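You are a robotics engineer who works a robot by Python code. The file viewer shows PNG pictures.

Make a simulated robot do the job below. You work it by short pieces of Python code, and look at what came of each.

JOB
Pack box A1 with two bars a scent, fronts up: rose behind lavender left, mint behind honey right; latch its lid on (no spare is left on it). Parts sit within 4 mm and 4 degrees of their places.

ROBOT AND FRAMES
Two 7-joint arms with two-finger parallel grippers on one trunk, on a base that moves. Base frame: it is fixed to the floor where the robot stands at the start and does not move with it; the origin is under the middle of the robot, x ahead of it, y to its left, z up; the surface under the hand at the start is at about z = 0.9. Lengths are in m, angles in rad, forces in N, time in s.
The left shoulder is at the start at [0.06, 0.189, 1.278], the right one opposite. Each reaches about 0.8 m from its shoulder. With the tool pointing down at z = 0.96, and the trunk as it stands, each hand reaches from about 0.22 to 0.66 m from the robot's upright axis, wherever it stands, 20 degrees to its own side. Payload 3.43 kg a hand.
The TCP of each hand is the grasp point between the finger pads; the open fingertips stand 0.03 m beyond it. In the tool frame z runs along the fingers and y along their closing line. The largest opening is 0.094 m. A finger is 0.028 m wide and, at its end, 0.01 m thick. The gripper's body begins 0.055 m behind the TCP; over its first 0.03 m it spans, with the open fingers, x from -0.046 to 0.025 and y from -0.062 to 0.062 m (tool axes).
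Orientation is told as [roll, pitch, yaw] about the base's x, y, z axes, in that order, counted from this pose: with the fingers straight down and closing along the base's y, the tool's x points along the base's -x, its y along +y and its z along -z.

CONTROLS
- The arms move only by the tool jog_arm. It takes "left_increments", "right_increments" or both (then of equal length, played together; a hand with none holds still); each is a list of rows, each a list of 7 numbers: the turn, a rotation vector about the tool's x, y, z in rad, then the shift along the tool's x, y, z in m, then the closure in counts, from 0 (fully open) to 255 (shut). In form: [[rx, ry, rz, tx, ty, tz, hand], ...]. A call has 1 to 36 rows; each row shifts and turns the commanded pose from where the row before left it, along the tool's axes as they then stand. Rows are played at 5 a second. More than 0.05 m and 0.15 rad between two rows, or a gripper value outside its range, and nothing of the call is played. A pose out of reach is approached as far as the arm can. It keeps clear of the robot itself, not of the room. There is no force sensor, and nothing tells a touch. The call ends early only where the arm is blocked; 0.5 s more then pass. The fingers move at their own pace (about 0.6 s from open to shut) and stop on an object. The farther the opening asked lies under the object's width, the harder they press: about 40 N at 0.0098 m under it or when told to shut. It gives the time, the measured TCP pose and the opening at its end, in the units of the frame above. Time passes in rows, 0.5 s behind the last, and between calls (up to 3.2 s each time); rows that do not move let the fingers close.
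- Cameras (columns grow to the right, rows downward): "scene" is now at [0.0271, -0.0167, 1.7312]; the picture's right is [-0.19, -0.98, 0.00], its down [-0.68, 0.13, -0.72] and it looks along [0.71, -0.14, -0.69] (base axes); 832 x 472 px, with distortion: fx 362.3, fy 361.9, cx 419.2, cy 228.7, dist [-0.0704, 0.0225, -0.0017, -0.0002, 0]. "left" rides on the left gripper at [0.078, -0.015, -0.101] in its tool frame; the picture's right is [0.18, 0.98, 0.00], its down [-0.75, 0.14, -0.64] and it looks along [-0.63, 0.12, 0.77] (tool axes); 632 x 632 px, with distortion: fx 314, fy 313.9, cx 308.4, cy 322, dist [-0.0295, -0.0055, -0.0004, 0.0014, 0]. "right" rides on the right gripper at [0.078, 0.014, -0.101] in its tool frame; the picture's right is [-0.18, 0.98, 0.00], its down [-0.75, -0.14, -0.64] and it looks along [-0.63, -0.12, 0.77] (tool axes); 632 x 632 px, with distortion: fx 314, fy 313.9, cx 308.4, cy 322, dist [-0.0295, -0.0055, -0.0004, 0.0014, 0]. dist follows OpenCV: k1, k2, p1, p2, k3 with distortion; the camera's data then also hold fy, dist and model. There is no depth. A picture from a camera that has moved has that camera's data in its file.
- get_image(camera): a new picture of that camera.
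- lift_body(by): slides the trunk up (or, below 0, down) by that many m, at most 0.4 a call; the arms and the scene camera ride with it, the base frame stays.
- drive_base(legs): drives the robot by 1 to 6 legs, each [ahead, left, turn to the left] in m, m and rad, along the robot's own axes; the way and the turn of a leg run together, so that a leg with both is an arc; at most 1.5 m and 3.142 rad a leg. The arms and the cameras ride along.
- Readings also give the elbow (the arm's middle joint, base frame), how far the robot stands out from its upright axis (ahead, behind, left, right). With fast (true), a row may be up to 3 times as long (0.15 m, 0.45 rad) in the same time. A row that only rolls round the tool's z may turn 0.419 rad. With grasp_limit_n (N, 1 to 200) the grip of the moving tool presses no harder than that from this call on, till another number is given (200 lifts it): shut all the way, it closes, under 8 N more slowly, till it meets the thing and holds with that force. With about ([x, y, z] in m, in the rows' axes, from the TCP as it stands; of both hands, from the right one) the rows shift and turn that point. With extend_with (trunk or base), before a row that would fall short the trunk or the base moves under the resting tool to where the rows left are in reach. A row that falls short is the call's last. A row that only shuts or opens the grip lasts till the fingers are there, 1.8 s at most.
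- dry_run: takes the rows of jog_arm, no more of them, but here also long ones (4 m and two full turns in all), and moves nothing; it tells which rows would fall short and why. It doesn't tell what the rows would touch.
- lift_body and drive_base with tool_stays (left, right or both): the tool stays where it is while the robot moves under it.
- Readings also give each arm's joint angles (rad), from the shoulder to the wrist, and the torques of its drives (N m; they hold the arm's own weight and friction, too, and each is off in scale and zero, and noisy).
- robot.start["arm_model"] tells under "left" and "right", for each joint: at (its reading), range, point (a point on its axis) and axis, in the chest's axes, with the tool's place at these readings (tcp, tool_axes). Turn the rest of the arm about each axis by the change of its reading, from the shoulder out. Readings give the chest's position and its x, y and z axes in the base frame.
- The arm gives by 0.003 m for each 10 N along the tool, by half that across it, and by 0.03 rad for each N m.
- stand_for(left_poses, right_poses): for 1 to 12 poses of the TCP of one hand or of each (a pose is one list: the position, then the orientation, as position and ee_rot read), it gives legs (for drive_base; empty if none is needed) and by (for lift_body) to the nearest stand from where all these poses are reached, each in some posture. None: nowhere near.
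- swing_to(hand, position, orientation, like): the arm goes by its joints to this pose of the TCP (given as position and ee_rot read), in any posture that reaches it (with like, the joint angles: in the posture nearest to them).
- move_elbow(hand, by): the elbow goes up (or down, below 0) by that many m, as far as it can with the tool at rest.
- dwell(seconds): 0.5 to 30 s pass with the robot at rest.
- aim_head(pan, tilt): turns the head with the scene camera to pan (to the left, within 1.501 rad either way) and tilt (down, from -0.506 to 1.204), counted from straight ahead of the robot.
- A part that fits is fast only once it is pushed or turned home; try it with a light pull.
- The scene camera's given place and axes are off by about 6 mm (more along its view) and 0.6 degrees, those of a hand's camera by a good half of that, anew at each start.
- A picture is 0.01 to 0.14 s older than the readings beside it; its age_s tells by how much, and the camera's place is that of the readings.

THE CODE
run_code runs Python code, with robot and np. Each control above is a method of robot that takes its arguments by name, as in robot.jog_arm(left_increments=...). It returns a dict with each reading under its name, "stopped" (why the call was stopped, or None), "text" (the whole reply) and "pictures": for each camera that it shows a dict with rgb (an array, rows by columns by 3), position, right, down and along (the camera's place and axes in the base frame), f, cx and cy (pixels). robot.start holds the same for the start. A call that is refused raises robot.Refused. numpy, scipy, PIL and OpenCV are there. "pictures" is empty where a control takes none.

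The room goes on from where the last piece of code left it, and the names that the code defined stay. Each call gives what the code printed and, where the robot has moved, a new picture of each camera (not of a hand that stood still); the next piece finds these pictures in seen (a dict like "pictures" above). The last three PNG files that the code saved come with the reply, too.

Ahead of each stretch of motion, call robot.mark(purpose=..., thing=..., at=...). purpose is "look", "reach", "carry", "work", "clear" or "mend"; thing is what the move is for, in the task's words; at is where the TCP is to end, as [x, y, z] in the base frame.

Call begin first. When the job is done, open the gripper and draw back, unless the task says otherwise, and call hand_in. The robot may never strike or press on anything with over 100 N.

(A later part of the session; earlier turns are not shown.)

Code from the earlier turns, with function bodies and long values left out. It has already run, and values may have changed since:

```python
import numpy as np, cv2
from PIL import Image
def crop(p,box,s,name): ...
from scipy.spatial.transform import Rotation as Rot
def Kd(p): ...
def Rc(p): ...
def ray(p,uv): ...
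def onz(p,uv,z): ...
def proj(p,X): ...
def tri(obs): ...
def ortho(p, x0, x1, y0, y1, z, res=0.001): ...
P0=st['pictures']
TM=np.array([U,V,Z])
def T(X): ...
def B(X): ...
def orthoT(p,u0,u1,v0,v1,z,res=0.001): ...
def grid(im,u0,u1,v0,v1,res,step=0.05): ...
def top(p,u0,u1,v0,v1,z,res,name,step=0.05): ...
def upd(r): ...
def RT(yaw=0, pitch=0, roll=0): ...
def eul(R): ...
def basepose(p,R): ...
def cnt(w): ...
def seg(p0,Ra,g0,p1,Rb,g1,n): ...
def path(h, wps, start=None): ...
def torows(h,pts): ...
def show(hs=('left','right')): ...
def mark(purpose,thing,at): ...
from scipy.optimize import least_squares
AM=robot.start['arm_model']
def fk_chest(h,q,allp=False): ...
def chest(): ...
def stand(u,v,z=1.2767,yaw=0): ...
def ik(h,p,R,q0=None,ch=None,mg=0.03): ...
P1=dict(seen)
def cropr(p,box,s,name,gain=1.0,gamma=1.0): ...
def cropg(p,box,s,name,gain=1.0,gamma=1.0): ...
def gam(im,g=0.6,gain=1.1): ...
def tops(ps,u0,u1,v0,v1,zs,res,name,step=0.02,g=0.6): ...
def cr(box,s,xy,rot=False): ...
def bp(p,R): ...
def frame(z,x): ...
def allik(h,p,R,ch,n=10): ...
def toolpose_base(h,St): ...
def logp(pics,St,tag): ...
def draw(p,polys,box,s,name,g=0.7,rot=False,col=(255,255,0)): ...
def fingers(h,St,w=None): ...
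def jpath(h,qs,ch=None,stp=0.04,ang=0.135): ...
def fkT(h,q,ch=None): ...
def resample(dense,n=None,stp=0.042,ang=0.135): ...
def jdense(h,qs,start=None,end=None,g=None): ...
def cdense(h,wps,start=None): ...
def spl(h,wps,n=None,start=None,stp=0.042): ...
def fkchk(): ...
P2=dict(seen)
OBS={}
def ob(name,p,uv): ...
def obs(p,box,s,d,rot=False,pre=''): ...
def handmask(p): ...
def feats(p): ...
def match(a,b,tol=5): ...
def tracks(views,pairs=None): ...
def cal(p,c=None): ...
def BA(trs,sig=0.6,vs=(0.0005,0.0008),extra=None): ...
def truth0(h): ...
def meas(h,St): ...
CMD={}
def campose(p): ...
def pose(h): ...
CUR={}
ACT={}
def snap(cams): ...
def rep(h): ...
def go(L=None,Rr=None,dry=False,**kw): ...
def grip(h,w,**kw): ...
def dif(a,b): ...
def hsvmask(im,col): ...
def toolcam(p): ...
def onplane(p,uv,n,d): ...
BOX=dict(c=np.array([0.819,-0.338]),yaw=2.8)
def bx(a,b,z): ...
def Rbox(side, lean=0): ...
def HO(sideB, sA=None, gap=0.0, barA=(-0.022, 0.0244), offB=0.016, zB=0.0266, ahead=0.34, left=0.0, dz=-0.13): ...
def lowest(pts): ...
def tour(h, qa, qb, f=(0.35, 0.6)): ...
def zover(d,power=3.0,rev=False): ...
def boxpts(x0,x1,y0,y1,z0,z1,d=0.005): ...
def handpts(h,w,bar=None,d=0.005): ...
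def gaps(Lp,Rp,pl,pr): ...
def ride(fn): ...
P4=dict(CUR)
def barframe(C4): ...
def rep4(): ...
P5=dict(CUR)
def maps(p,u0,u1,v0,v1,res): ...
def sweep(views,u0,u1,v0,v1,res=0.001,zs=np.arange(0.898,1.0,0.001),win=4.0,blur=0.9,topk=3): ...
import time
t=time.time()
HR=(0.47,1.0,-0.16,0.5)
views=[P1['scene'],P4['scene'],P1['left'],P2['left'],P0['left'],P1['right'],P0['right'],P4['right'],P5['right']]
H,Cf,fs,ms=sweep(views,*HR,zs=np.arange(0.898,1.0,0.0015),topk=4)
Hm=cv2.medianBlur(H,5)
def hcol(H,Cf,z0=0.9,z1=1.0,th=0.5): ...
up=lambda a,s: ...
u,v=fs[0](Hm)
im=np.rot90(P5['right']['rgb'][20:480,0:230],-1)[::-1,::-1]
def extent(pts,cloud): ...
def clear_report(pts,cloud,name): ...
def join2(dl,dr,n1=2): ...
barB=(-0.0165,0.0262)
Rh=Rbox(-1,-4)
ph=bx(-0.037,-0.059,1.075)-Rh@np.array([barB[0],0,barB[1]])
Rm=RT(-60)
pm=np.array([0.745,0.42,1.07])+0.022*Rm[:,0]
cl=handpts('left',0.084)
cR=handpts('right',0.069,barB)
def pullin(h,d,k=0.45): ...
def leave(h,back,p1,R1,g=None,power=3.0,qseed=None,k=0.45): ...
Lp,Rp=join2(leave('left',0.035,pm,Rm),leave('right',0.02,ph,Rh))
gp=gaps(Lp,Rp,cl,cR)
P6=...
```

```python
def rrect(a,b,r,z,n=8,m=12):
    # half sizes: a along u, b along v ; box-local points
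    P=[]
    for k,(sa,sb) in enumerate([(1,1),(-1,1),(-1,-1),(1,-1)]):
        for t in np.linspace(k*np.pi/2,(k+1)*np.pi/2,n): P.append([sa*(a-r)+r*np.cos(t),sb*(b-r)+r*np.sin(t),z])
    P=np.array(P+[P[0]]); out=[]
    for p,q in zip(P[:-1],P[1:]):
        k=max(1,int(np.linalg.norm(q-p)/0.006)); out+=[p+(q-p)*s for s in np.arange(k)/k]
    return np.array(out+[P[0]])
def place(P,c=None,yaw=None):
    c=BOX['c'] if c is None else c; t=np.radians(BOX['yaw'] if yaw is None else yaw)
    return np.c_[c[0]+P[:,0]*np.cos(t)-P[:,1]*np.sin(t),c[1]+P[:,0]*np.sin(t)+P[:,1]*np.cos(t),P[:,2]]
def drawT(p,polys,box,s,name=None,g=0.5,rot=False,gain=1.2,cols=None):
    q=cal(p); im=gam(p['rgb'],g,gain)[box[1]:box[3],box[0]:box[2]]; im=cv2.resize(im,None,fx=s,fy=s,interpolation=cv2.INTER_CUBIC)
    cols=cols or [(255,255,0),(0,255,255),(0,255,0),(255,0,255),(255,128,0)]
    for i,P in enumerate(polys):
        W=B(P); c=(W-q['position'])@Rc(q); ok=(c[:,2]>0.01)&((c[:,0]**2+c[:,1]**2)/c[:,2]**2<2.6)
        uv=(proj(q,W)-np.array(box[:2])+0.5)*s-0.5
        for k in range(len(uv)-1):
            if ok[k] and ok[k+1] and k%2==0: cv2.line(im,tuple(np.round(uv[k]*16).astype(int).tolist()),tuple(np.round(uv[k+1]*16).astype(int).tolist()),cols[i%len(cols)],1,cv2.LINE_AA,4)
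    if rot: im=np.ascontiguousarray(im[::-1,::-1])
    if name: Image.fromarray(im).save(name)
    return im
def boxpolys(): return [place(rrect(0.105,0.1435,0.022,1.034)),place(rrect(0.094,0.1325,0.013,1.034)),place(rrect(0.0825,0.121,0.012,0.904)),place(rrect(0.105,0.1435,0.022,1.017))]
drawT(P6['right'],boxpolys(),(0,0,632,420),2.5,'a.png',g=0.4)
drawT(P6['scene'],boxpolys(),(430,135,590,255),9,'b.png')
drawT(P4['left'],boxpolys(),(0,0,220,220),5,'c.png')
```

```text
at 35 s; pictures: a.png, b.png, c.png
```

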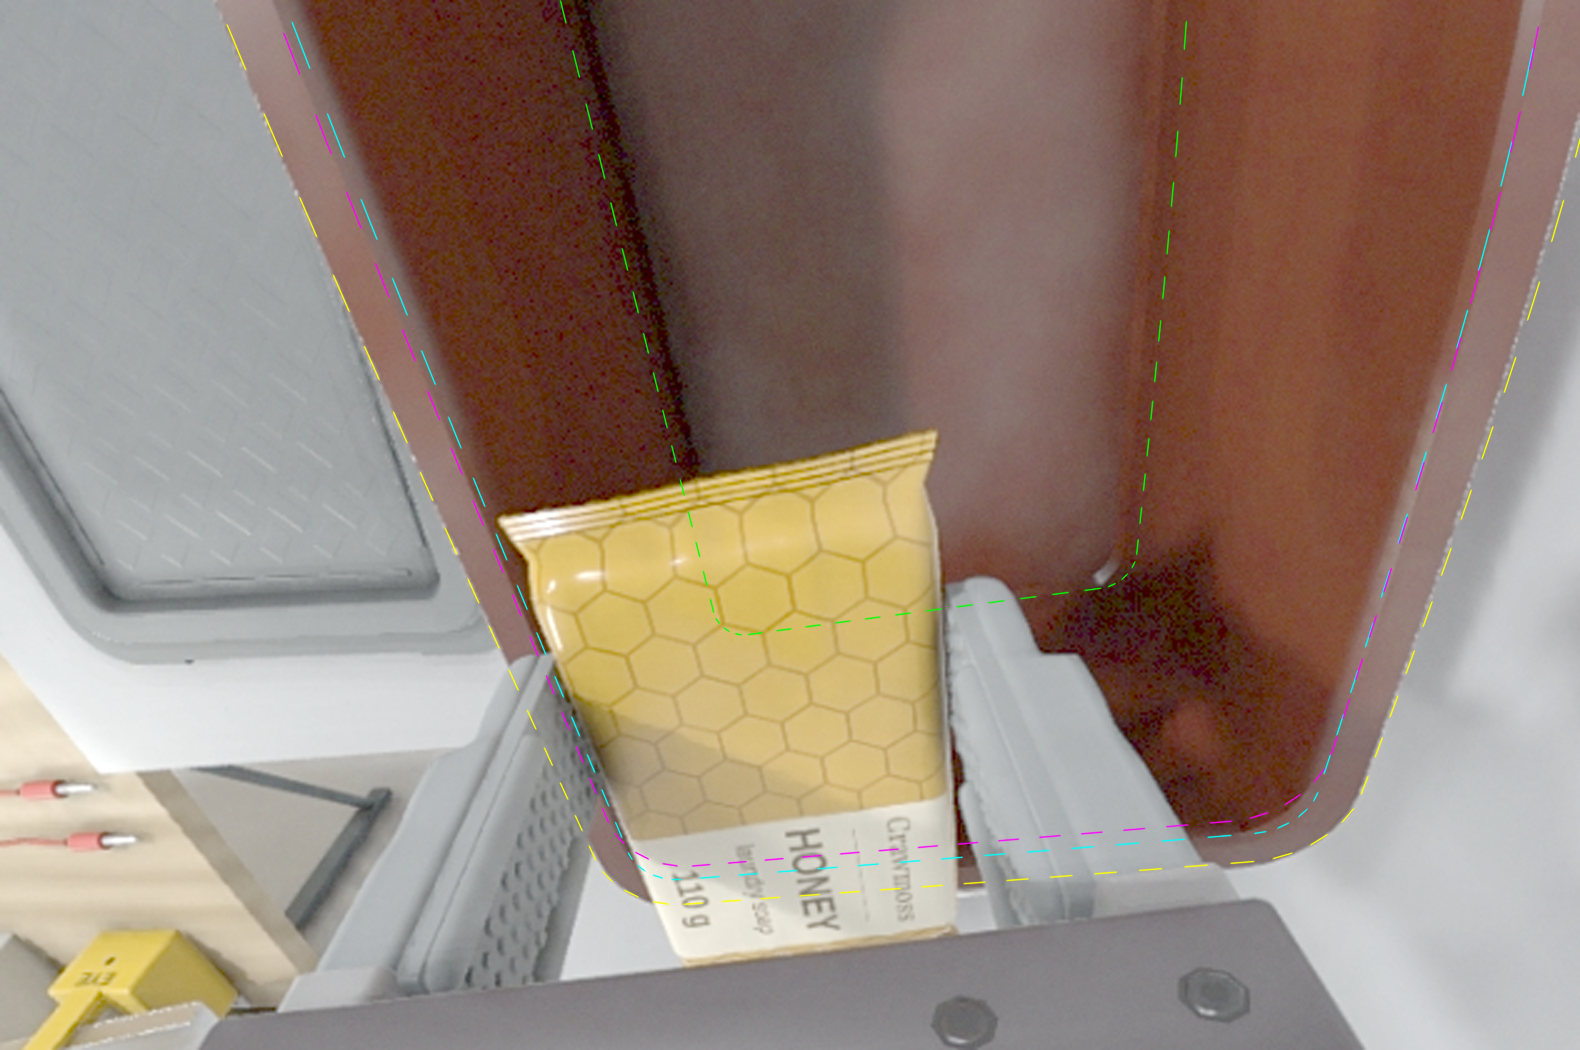

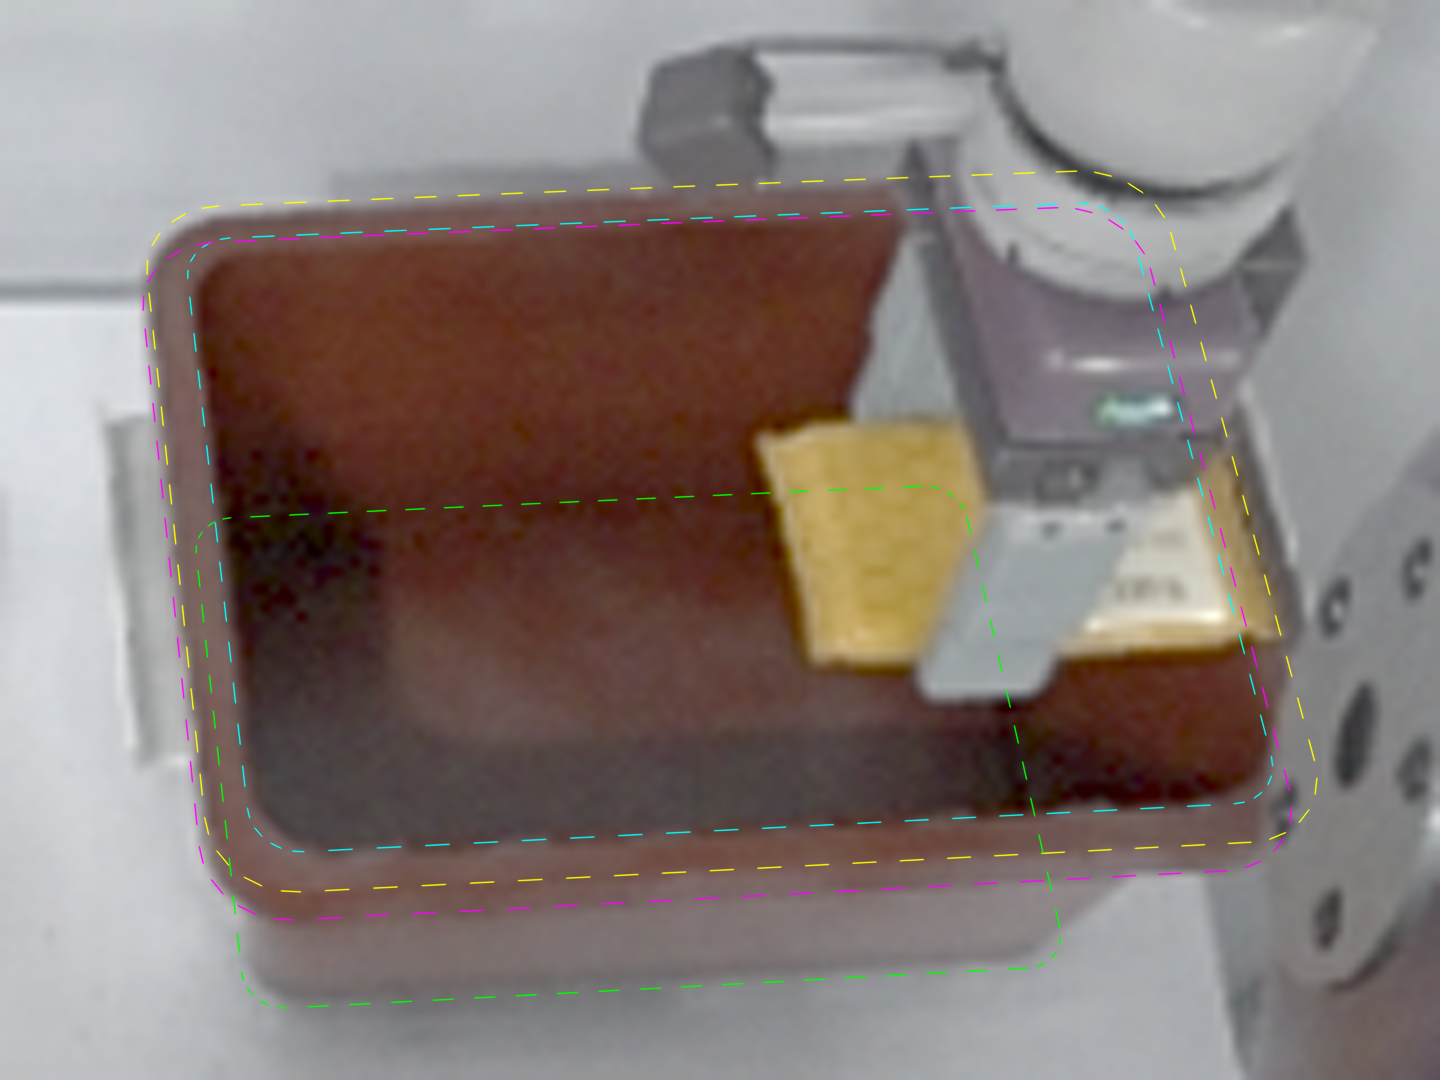

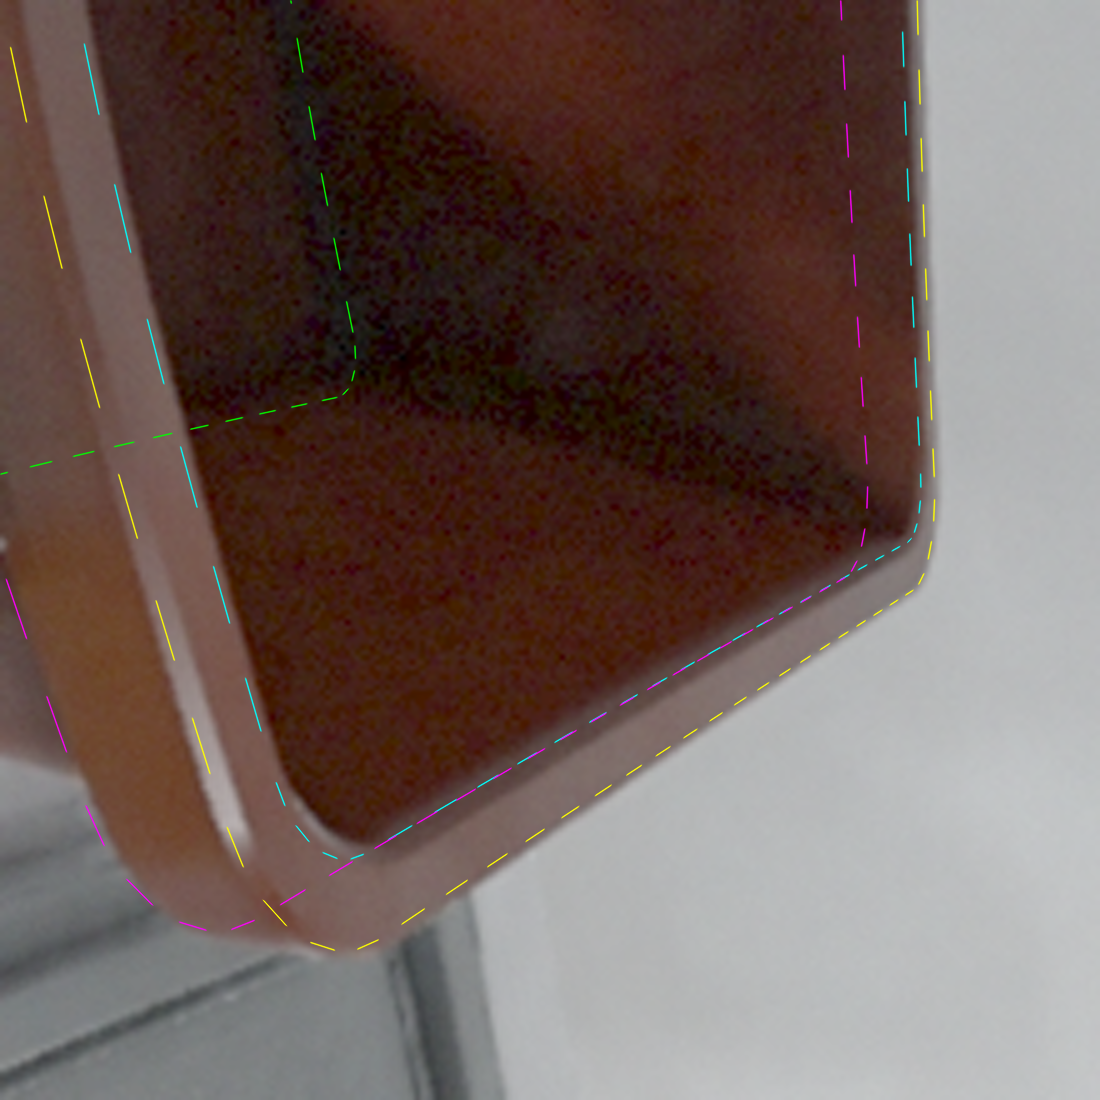

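```python
MC={}
_match=match
def match(a,b,tol=4):
    k=(id(a),id(b))
    if k not in MC: MC[k]=_match(a,b,tol)
    return MC[k]
views=[P1['scene'],P4['scene'],P6['scene'],P0['left'],P1['left'],P2['left'],P6['left'],P0['right'],P1['right'],P4['right'],P5['right']]
TR=tracks(views)
X,dv,vl=BA(list(OBS.values())+TR,vs=(0.0007,0.0012))
for p,d in zip(vl,dv): print(p['cam'],p['tag'],np.round(d[:3]*1e3,2),np.round(np.degrees(d[3:]),3))
from scipy.ndimage import map_coordinates
def edgefind(p,P,rng_=4,minm=6,mask=None,sign=0):
    q=cal(p); W=B(P); c=(W-q['position'])@Rc(q); uv=proj(q,W); h,w=p['rgb'].shape[:2]
    t=np.gradient(uv,axis=0); t/=np.linalg.norm(t,axis=1,keepdims=True)+1e-9; n=np.c_[-t[:,1],t[:,0]]
    if 'g' not in p: p['g']=cv2.GaussianBlur(gam(p['rgb'],0.5,1.0).astype('f4'),(0,0),0.8)
    m=handmask(p) if mask is None else mask; out=[]; s=np.arange(-rng_-0.5,rng_+0.51,0.25)
    for i in range(len(P)):
        if c[i,2]<0.02 or not(4<uv[i,0]<w-5 and 4<uv[i,1]<h-5) or not m[int(uv[i,1]),int(uv[i,0])]: continue
        xy=uv[i]+s[:,None]*n[i]; v=np.stack([map_coordinates(p['g'][...,k],[xy[:,1],xy[:,0]],order=1) for k in range(3)],1)
        g=np.linalg.norm(v[4:]-v[:-4],axis=1); k=g.argmax()
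        if g[k]>minm and 0<k<len(g)-1: out.append((i,uv[i]+s[k+2]*n[i],n[i]))
    return out
def side(sd,a,b,z,n=30,r=0.03):
    t=np.linspace(-1,1,n)
    return {'F':np.c_[np.full(n,-a),t*(b-r),np.full(n,z)],'B':np.c_[np.full(n,a),t*(b-r),np.full(n,z)],'L':np.c_[t*(a-r),np.full(n,b),np.full(n,z)],'R':np.c_[t*(a-r),np.full(n,-b),np.full(n,z)]}[sd]
def fitmodel(x,curve,spec,its=(5,3,2),prior=None):
    x=np.array(x,float)
    for rg in its:
        E=[(p,key,edgefind(p,curve(x,key),rg if p['cam']!='scene' else min(rg,3))) for p,keys in spec for key in keys]; E=[e for e in E if len(e[2])>3]; Q={id(p):cal(p) for p,_ in spec}
        def f(x,parts=False):
            r=[np.einsum('ij,ij->i',proj(Q[id(p)],B(curve(x,key)[[e[0] for e in es]]))-np.array([e[1] for e in es]),np.array([e[2] for e in es]))*(0.6 if p['cam']=='scene' else 1) for p,key,es in E]
            return r if parts else np.concatenate(r+([prior(x)] if prior else []))
        x=least_squares(f,x,loss='soft_l1',f_scale=0.4,x_scale=0.001).x
    print([(p['cam'][0]+p['tag'],key,len(es),round(float(np.median(r)),1)) for (p,key,es),r in zip(E,f(x,True))]); return x
def bcurve(x,key):
    cu,cv_,yw,ao,bo,zt,ai,bi=x; P=side(key[1],ao,bo,zt) if key[0]=='o' else side(key[1],ai,bi,zt)
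    return place(P,(cu,cv_),np.degrees(yw))
spec=[(P6['right'],['oF','oB','oR','iF','iB']),(P4['left'],['oB','oR','iF']),(P2['right'],['oB','iF']),(P1['right'],['iF','oL','iL']),(P6['scene'],['oB','oL','iF','iL']),(P2['scene'],['oB','iF'])]
xb=fitmodel([0.819,-0.338,np.radians(2.8),0.104,0.1435,1.035,0.093,0.1325],bcurve,spec,prior=lambda x:np.array([((x[3]-x[6])-(x[4]-x[7]))*1000]))
print(xb,np.degrees(xb[2]))
```

```text
111 157 57 69 24 8 59 43 43 53 8 35 6 5 4 61 48 63 7 39 13 31 2 70 62 87 41 58 16 48 2 22 19 100 17 19 0 12 20 22 26 2 9 16 0 1 16 21 42 8 5 69 81 537 median px 0.13880601905152165 90% 0.48047448942814386 2950
scene [ 5.9 -0.4 -2.1] [-0.12  0.02  0.41] +- [1.4 1.9 1.3] [0.12 0.09 0.07]
left [-0.5 -4.5  3.2] [-0.07 -0.02  0.04] +- [0.6 0.7 0.8] [0.08 0.07 0.06]
right [ 2.7 -0.5  1.9] [ 0.19 -0.1  -0.1 ] +- [0.7 0.7 0.7] [0.07 0.08 0.07]
left 0 [-0.01  0.29 -0.33] [-0.023 -0.001 -0.038]
right 0 [ 0.12 -0.04  0.64] [ 0.003 -0.021 -0.019]
left 2 [ 0.11 -0.43  0.64] [ 0.008 -0.032  0.026]
left 1 [ 0.09  0.53 -0.54] [-0.012  0.02  -0.007]
scene 1 [ 0.02 -0.09  0.21] [-0.007  0.027  0.025]
right 1 [ 0.25  0.2  -0.62] [0.004 0.05  0.024]
right 2 [-0.22  0.07  0.04] [-0.004 -0.01  -0.004]
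left 11 [-0.08 -0.36 -0.05] [ 0.012 -0.002  0.001]
right 11 [ 0.05 -0.22  0.44] [ 0.014 -0.017  0.017]
scene 12 [ 0.1   0.02 -0.18] [-0.002 -0.012 -0.008]
scene 18 [-0.    0.06 -0.04] [ 0.006 -0.014 -0.007]
right 16 [-0.05 -0.03 -0.43] [-0.006 -0.009 -0.024]
left 17 [-0.14 -0.29  0.37] [0.011 0.014 0.02 ]
[('r17', 'oF', 14, -0.3), ('r17', 'oB', 18, -0.2), ('r17', 'oR', 6, -0.5), ('r17', 'iF', 11, -1.0), ('r17', 'iB', 9, 0.3), ('l11', 'oR', 16, 0.8), ('l11', 'iF', 30, 0.8), ('r2', 'oB', 17, 1.3), ('r2', 'iF', 30, -0.2), ('r1', 'iF', 30, 0.2), ('r1', 'oL', 29, -0.2), ('r1', 'iL', 29, -0.1), ('s18', 'oB', 23, 0.1), ('s18', 'oL', 30, 0.6), ('s18', 'iF', 30, -0.1), ('s18', 'iL', 6, 1.1), ('s2', 'oB', 30, 0.1), ('s2', 'iF', 26, -0.2)]
[ 0.8183 -0.338   0.0559  0.1037  0.1423  1.0349  0.0948  0.1257] 3.2013609838683292
at 35 s; pictures: none, as the robot has not moved
```

```python
BOX=dict(c=np.array([0.8183,-0.338]),yaw=3.15)
old=dict(ACT); snap(['left','right'])
for h in('left','right'): print(h,np.round((ACT[h][0]-old[h][0])*1e3,1)); rep(h)
P7=dict(CUR)
tc=toolcam(P7['right']); print(tc['position'])
bb2=(185,155,425,400)
for z in(0.0262,):
    print(onplane(tc,[cr(bb2,5,(78,263)),cr(bb2,5,(950,85)),cr(bb2,5,(993,1090))],[0,0,1],z))
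print(onplane(tc,[cr(bb2,5,(345,908)),cr(bb2,5,(968,818))],[0,0,1],0.0184))
tl=toolcam(P5['left']); cropg(P5['left'],(215,180,425,410),6,'b.png',1.3,0.5)
cropg(P7['left'],(225,110,415,320),6,'a.png',1.1,0.7)
```

```text
left [0. 0. 0.]
left at [0.7398 0.4363 1.0671] ypr [-60.2  -0.1  -0.6] act-cmd [ 5.8 -2.8 -2.9] [-0.4   0.49 -0.21] read-act [ 1.2 -0.8 -1.1] w 0.0844 q [0.853, 0.969, 0.185, 1.319, -0.003, 0.675, -1.904]
right [0. 0. 0.]
right at [ 0.7877 -0.3857  1.101 ] ypr [-87.2  -0.3  -4.2] act-cmd [ 1.7 -3.5 -0.2] [-0.27  0.15 -0.02] read-act [-1.5  1.6  1.2] w 0.0686 q [0.201, 0.597, 0.354, 1.749, -0.042, 0.51, 1.358]
[ 0.0762  0.0168 -0.0992]
[[ 0.0405 -0.0346  0.0262]
 [ 0.0411  0.0349  0.0262]
 [-0.0732  0.0342  0.0262]]
[[-0.0241 -0.0306  0.0184]
 [-0.0236  0.032   0.0184]]
at 35 s; pictures: b.png, a.png
```

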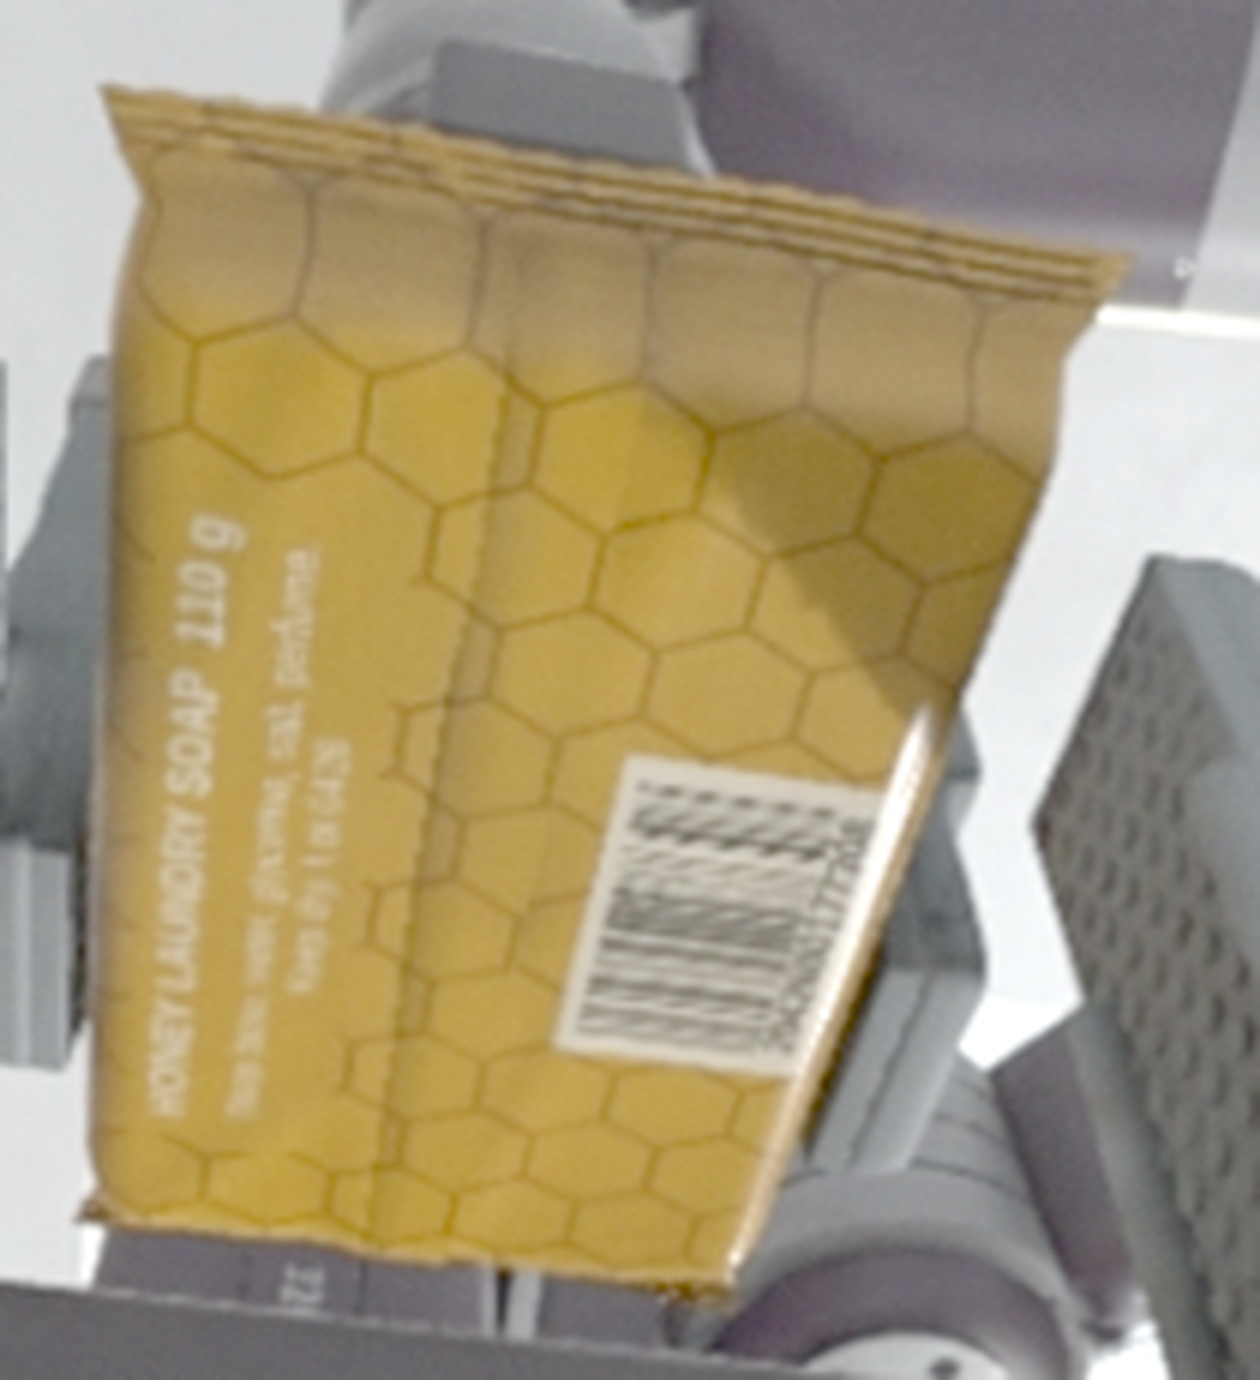

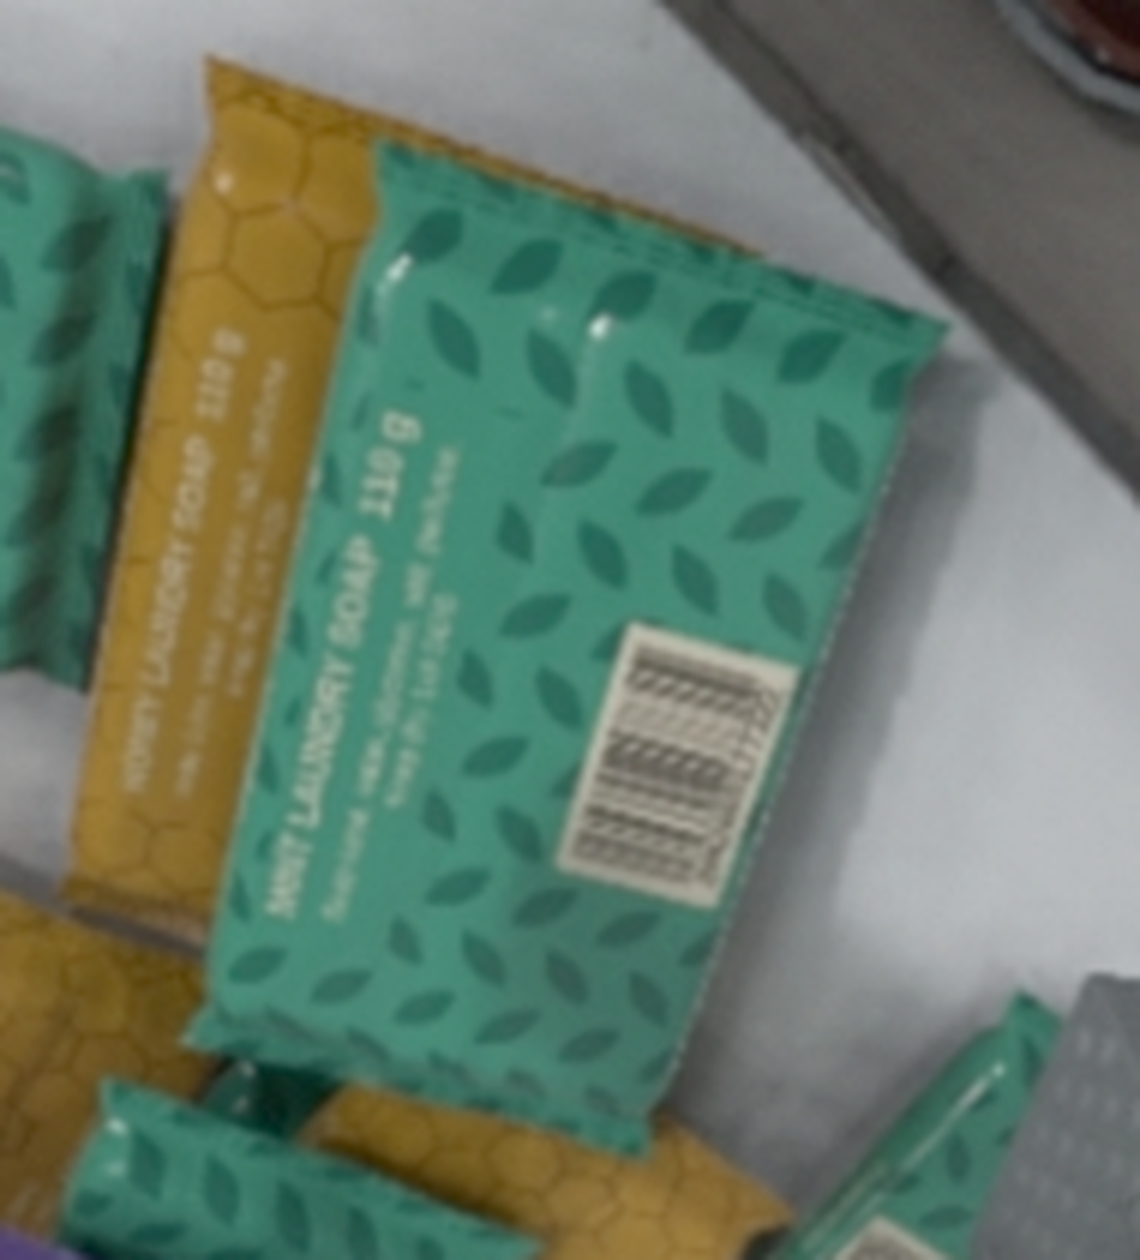

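```python
BM={'pp':(.0572,.0347,0),'pm':(.0572,-.0347,0),'mp':(-.0572,.0347,0),'mm':(-.0572,-.0347,0),'pi':(.0161,.008,.0077),'mi':(-.0161,.008,.0077),'po':(.0161,.0294,.0077),'mo':(-.0161,.0294,.0077)}
def fitbar(ol,x0,pts3=None,flat=None):
    # ol: list of (picture, {label: uv}); x0: (u,v,z,yaw of a in deg)
    Q=[(cal(p),np.array([BM[k] for k in d]),np.array(list(d.values())),np.array([0.5 if k[1] in 'pm' else 1.0 for k in d])) for p,d in ol]
    Ry=Rot.from_euler('z',x0[3],degrees=True).as_matrix()
    def f(x):
        R=Rot.from_rotvec(x[3:]).as_matrix()@Ry
        r=[((proj(q,B(M@R.T+x[:3]))-uv)*w[:,None]).ravel() for q,M,uv,w in Q]
        if pts3 is not None and len(pts3): r.append((((pts3-x[:3])@R)[:,2]-0.0077)/0.001*min(1,4/np.sqrt(len(pts3))))
        if flat is not None: r.append(np.r_[(x[2]-flat)/0.0005,x[3:5]/0.005])
        return np.concatenate(r)
    s=least_squares(f,np.r_[x0[:3],0,0,0],loss='soft_l1',f_scale=0.6); R=Rot.from_rotvec(s.x[3:]).as_matrix()@Ry
    print('bar',s.x[:3],'yaw a',round(np.degrees(np.arctan2(R[1,0],R[0,0])),1),'slope a,b',np.round(np.degrees(np.arcsin(R[2,:2])),1),'res',np.round(np.abs(s.fun).max(),1),np.round(np.sqrt(np.mean(s.fun**2)),2))
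    return s.x[:3],R
def px(box,s,d,rot=False): return {k:cr(box,s,v,rot) for k,v in d.items()}
def barpolys(bar):
    c,R=bar; L=lambda ks:np.vstack([np.linspace(BM[a],BM[b],9) for a,b in zip(ks,ks[1:]+ks[:1])])@R.T+c
    return [L(['pp','pm','mm','mp']),L(['pi','po','mo','mi'])]
def onbar(bar,XT):
    l=(XT-bar[0])@bar[1]; return XT[(abs(l[:,0])<0.043)&(abs(l[:,1])<0.028)&(abs(l[:,2]-0.0077)<0.006)]
def around(p,X,half=40):
    uv=proj(cal(p),B(X))[0]; h,w=p['rgb'].shape[:2]; x=int(np.clip(uv[0]-half,0,w-2*half)); y=int(np.clip(uv[1]-half,0,h-2*half)); return (x,y,x+2*half,y+2*half)
def sheet(vs,polys,X,name,size=0.085,n=3,px_=520,g=0.7):
    ims=[]
    for p in vs:
        half=int(np.clip(size*p['f']/np.linalg.norm(T(p['position'])-X),20,230)); ims.append(cv2.resize(drawT(p,polys,around(p,X,half),px_/(2*half),g=g,gain=1.1),(px_,px_)))
    while len(ims)%n: ims.append(ims[0]*0)
    Image.fromarray(np.vstack([np.hstack(ims[i:i+n]) for i in range(0,len(ims),n)])).save(name)
XT=T(X[len(OBS):])
ol=[(P7['left'],px((225,110,415,320),6,dict(mm=(375,138),mp=(950,322),pp=(648,1158),pm=(184,1043),mi=(632,622),mo=(798,670),po=(716,907),pi=(556,866))))]
mint1=fitbar(ol,(0.745,0.42,0.94,-60)); pts=onbar(mint1,XT); print(len(pts),((pts-mint1[0])@mint1[1])[:,2])
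mint1=fitbar(ol,(0.745,0.42,0.94,-60),pts)
sheet([P7['left'],P1['scene'],P6['scene'],P5['right'],P1['left'],P4['right']],barpolys(mint1),mint1[0],'a.png')
```

```text
bar [0.754  0.4223 0.9309] yaw a -65.3 slope a,b [8.4 0.9] res 0.5 0.18
16 [0.0053 0.0063 0.0066 0.0073 0.0066 0.007  0.007  0.0062 0.0075 0.0055 0.0066 0.0063 0.0064 0.0061 0.0096 0.0055]
bar [0.7543 0.4221 0.93  ] yaw a -65.3 slope a,b [7.6 0.3] res 3.1 0.66
at 35 s; pictures: a.png
```

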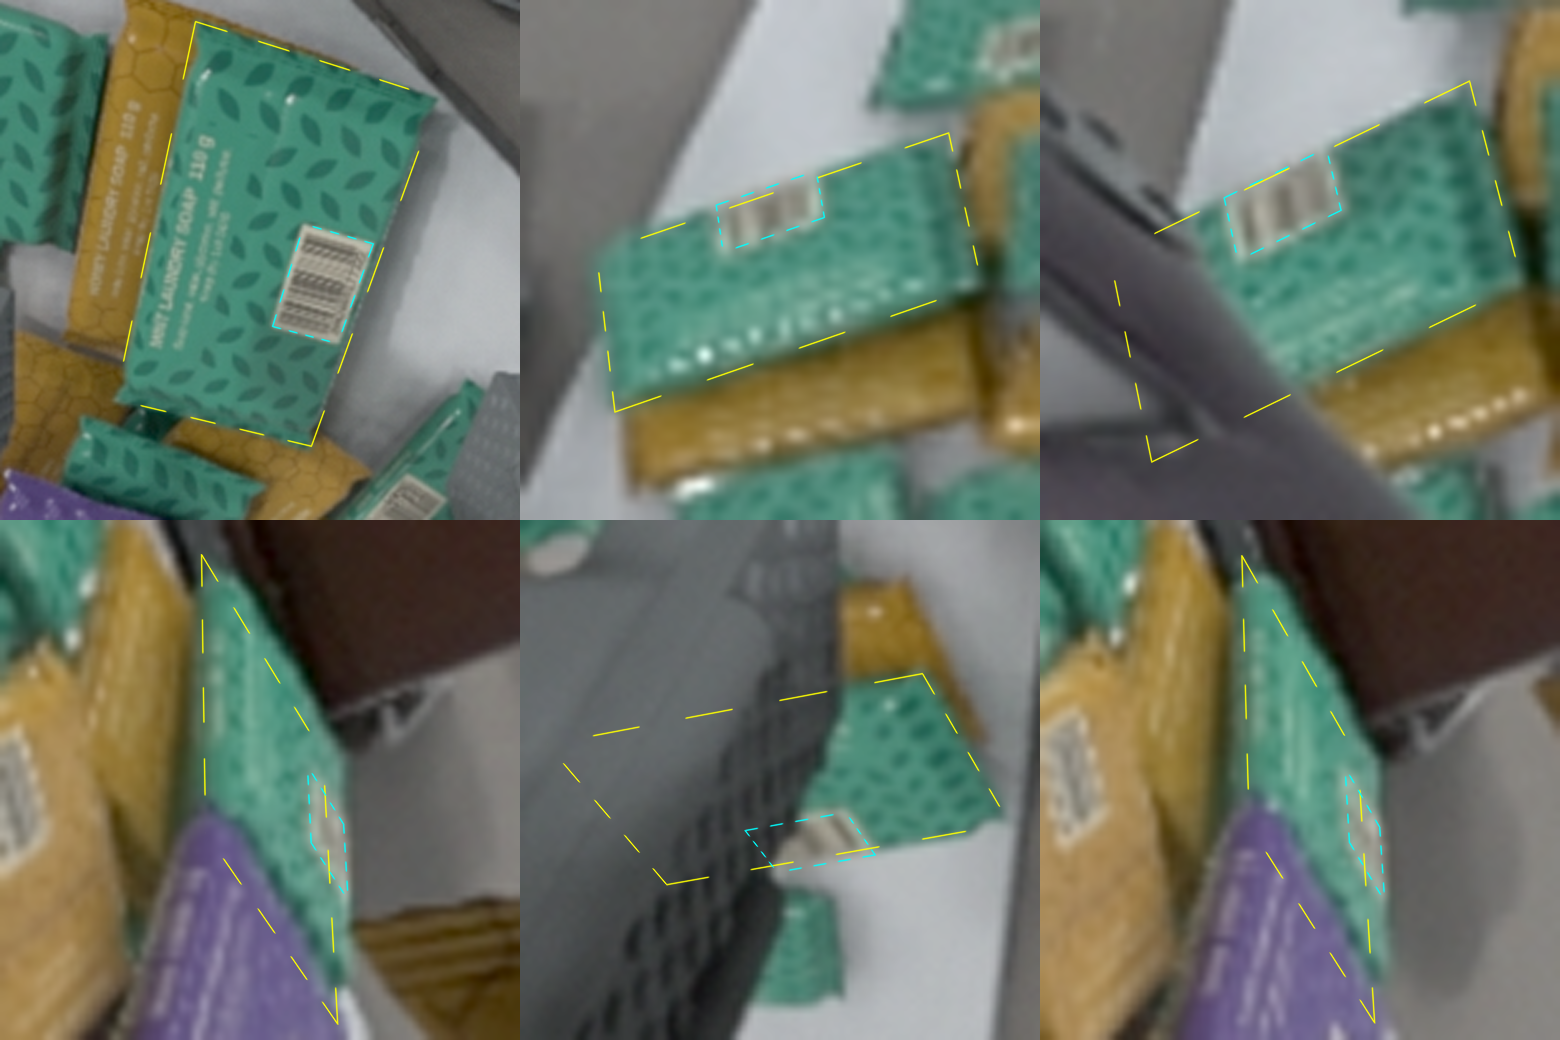

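```python
def lb(x,key):
    cu,cv_,yw,zt=x; return place(side(key,0.119,0.0805,zt,r=0.02),(cu,cv_),np.degrees(yw))
b1=(240,150,540,390)
print(T(tri([(cal(P1['left']),cr(b1,5,(1290,600),True)),(cal(P1['scene']),(226,281))])[0]), T(tri([(cal(P1['left']),cr(b1,5,(1405,140),True)),(cal(P1['scene']),(249,221))])[0]))
pol=lambda x:[place(rrect(0.119,0.0805,0.015,x[3]),x[:2],np.degrees(x[2])),place(rrect(0.1425,0.104,0.022,x[3]-0.117),x[:2],np.degrees(x[2]))]
xl=[0.61,0.605,0,1.035]
ims=[cv2.resize(drawT(p,pol(xl),b,3),(750,600)) for p,b in[(P1['left'],(210,160,485,380)),(P1['scene'],(145,205,295,325)),(P7['left'],(280,0,632,281)),(P5['right'],(100,20,300,180))]]
Image.fromarray(np.vstack([np.hstack(ims[:2]),np.hstack(ims[2:])])).save('a.png')
```

```text
[0.5578 0.545  0.9931] [0.7428 0.5477 1.0317]
at 35 s; pictures: a.png
```

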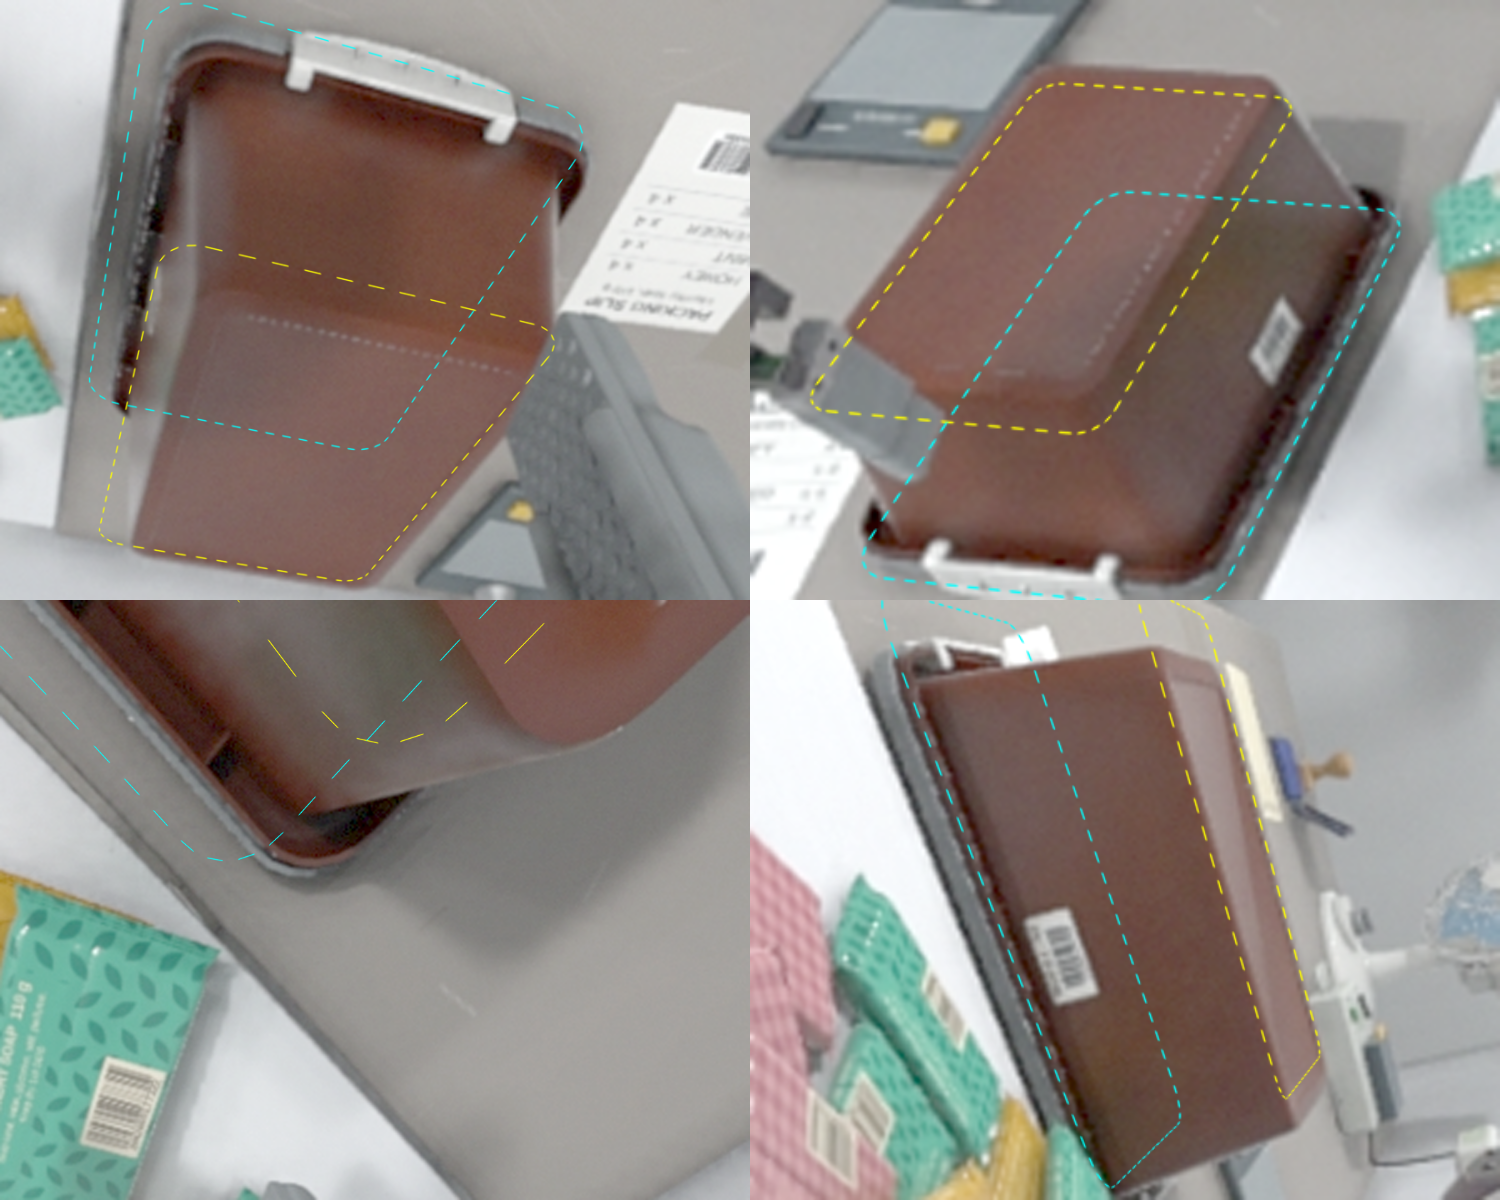

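```python
def grasp_pose(bar,sx,off,tilt=1.0,depth=0.0255):
    # tool x = sx*a ; bar centre lies at tool x=off ; tilt: share of the bar's lengthwise slope that the tool follows
    c,R=bar; n=R[:,2]*np.sign(R[2,2]); y=R[:,1]; Rt=frame(-n,sx*R[:,0])
    sl=np.arcsin(Rt[2,0]); gp=c-off*Rt[:,0]
    Rt2=Rt@Rot.from_rotvec([0,-(1-tilt)*sl,0]).as_matrix()
    return gp-Rt2[:,2]*depth,Rt2
pgL,RgL=grasp_pose(mint1,-1,-0.022,tilt=0.25); print(pgL,eul(RgL),RgL[:,0])
barB=np.array([-0.0164,0,0.0262])
def boxpose(side,a,b,z,lean,bar=None):
    R=Rbox(side,lean); return bx(a,b,z)-R@(barB if bar is None else bar),R
def corr(h,p,R,k=1.0,kr=1.0):
    pa,Ra=ACT[h]; pc,Rc_=CMD[h]
    return np.array(p)+k*(pc-pa),Rot.from_rotvec(kr*Rot.from_matrix(Rc_@Ra.T).as_rotvec()).as_matrix()@R
def inbox(X):
    t=np.radians(BOX['yaw']); d=np.atleast_2d(X)[:,:2]-BOX['c']; return np.c_[d@[np.cos(t),np.sin(t)],d@[-np.sin(t),np.cos(t)],np.atleast_2d(X)[:,2]]
def wallgap(pts,cloud):
    out=[]
    for p,R,g in pts:
        l=inbox(cloud@R.T+p); l=l[l[:,2]<1.038]
        if not len(l): out.append(9); continue
        w=0.0803+(l[:,2]-0.903)*0.106; out.append(min((w-abs(l[:,0])).min(),(w+0.0386-abs(l[:,1])).min()))
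    return np.round(np.array(out)*1e3,1)
p1,R1=boxpose(-1,-0.036,-0.0605,0.948,-4)
Rp=path('right',[(*corr('right',p1,R1,0.5),None,0.027)])
Lp=spl('left',[(*corr('left',pgL-RgL[:,2]*0.06,RgL,0.3),),(*corr('left',pgL-RgL[:,2]*0.028,RgL,0.3),)],len(Rp))
cR=handpts('right',0.069,barB[[0,2]]); print(wallgap(Rp,cR))
if go(Lp,Rp,dry=True):
    mark('carry','honey bar',p1); go(Lp,Rp)
    print('bar in box',inbox(ACT['right'][0]+ACT['right'][1]@barB),'left vs grasp',RgL.T@(ACT['left'][0]-pgL))
    sheet([CUR['left']],barpolys(mint1),mint1[0],'a.png',n=1,px_=900)
    drawT(CUR['right'],boxpolys()+[place(rrect(0.0803,0.119,0.012,0.903))],(0,0,632,420),2,'b.png',g=0.4)
```

```text
[0.7446 0.4426 0.9526] [-65.2163  -1.9022   0.3394] [-0.419   0.9074 -0.0332]
[9000.    11.7    9.     6.3    3.6]
5 every row is in reach
left at [0.7415 0.4415 0.9775] ypr [-64.9  -2.    0.3] act-cmd [-0.9 -2.7 -4. ] [-0.5   0.45  0.09] read-act [-0.4  0.6 -0.7] w 0.0844 q [0.874, 1.19, 0.197, 1.155, 0.061, 0.607, -2.058]
right at [ 0.7857 -0.385   0.9772] ypr [-86.7   0.3  -3.6] act-cmd [-0.1 -2.9  2.9] [ 0.07 -0.23  0.12] read-act [-1.9 -0.6 -1.1] w 0.0686 q [0.208, 0.894, 0.442, 1.574, -0.038, 0.297, 1.339]
bar in box [[-0.0368 -0.0614  0.9509]] left vs grasp [-0.0005 -0.0032 -0.0249]
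at 36 s; pictures: scene, right, left, a.png, b.png
```

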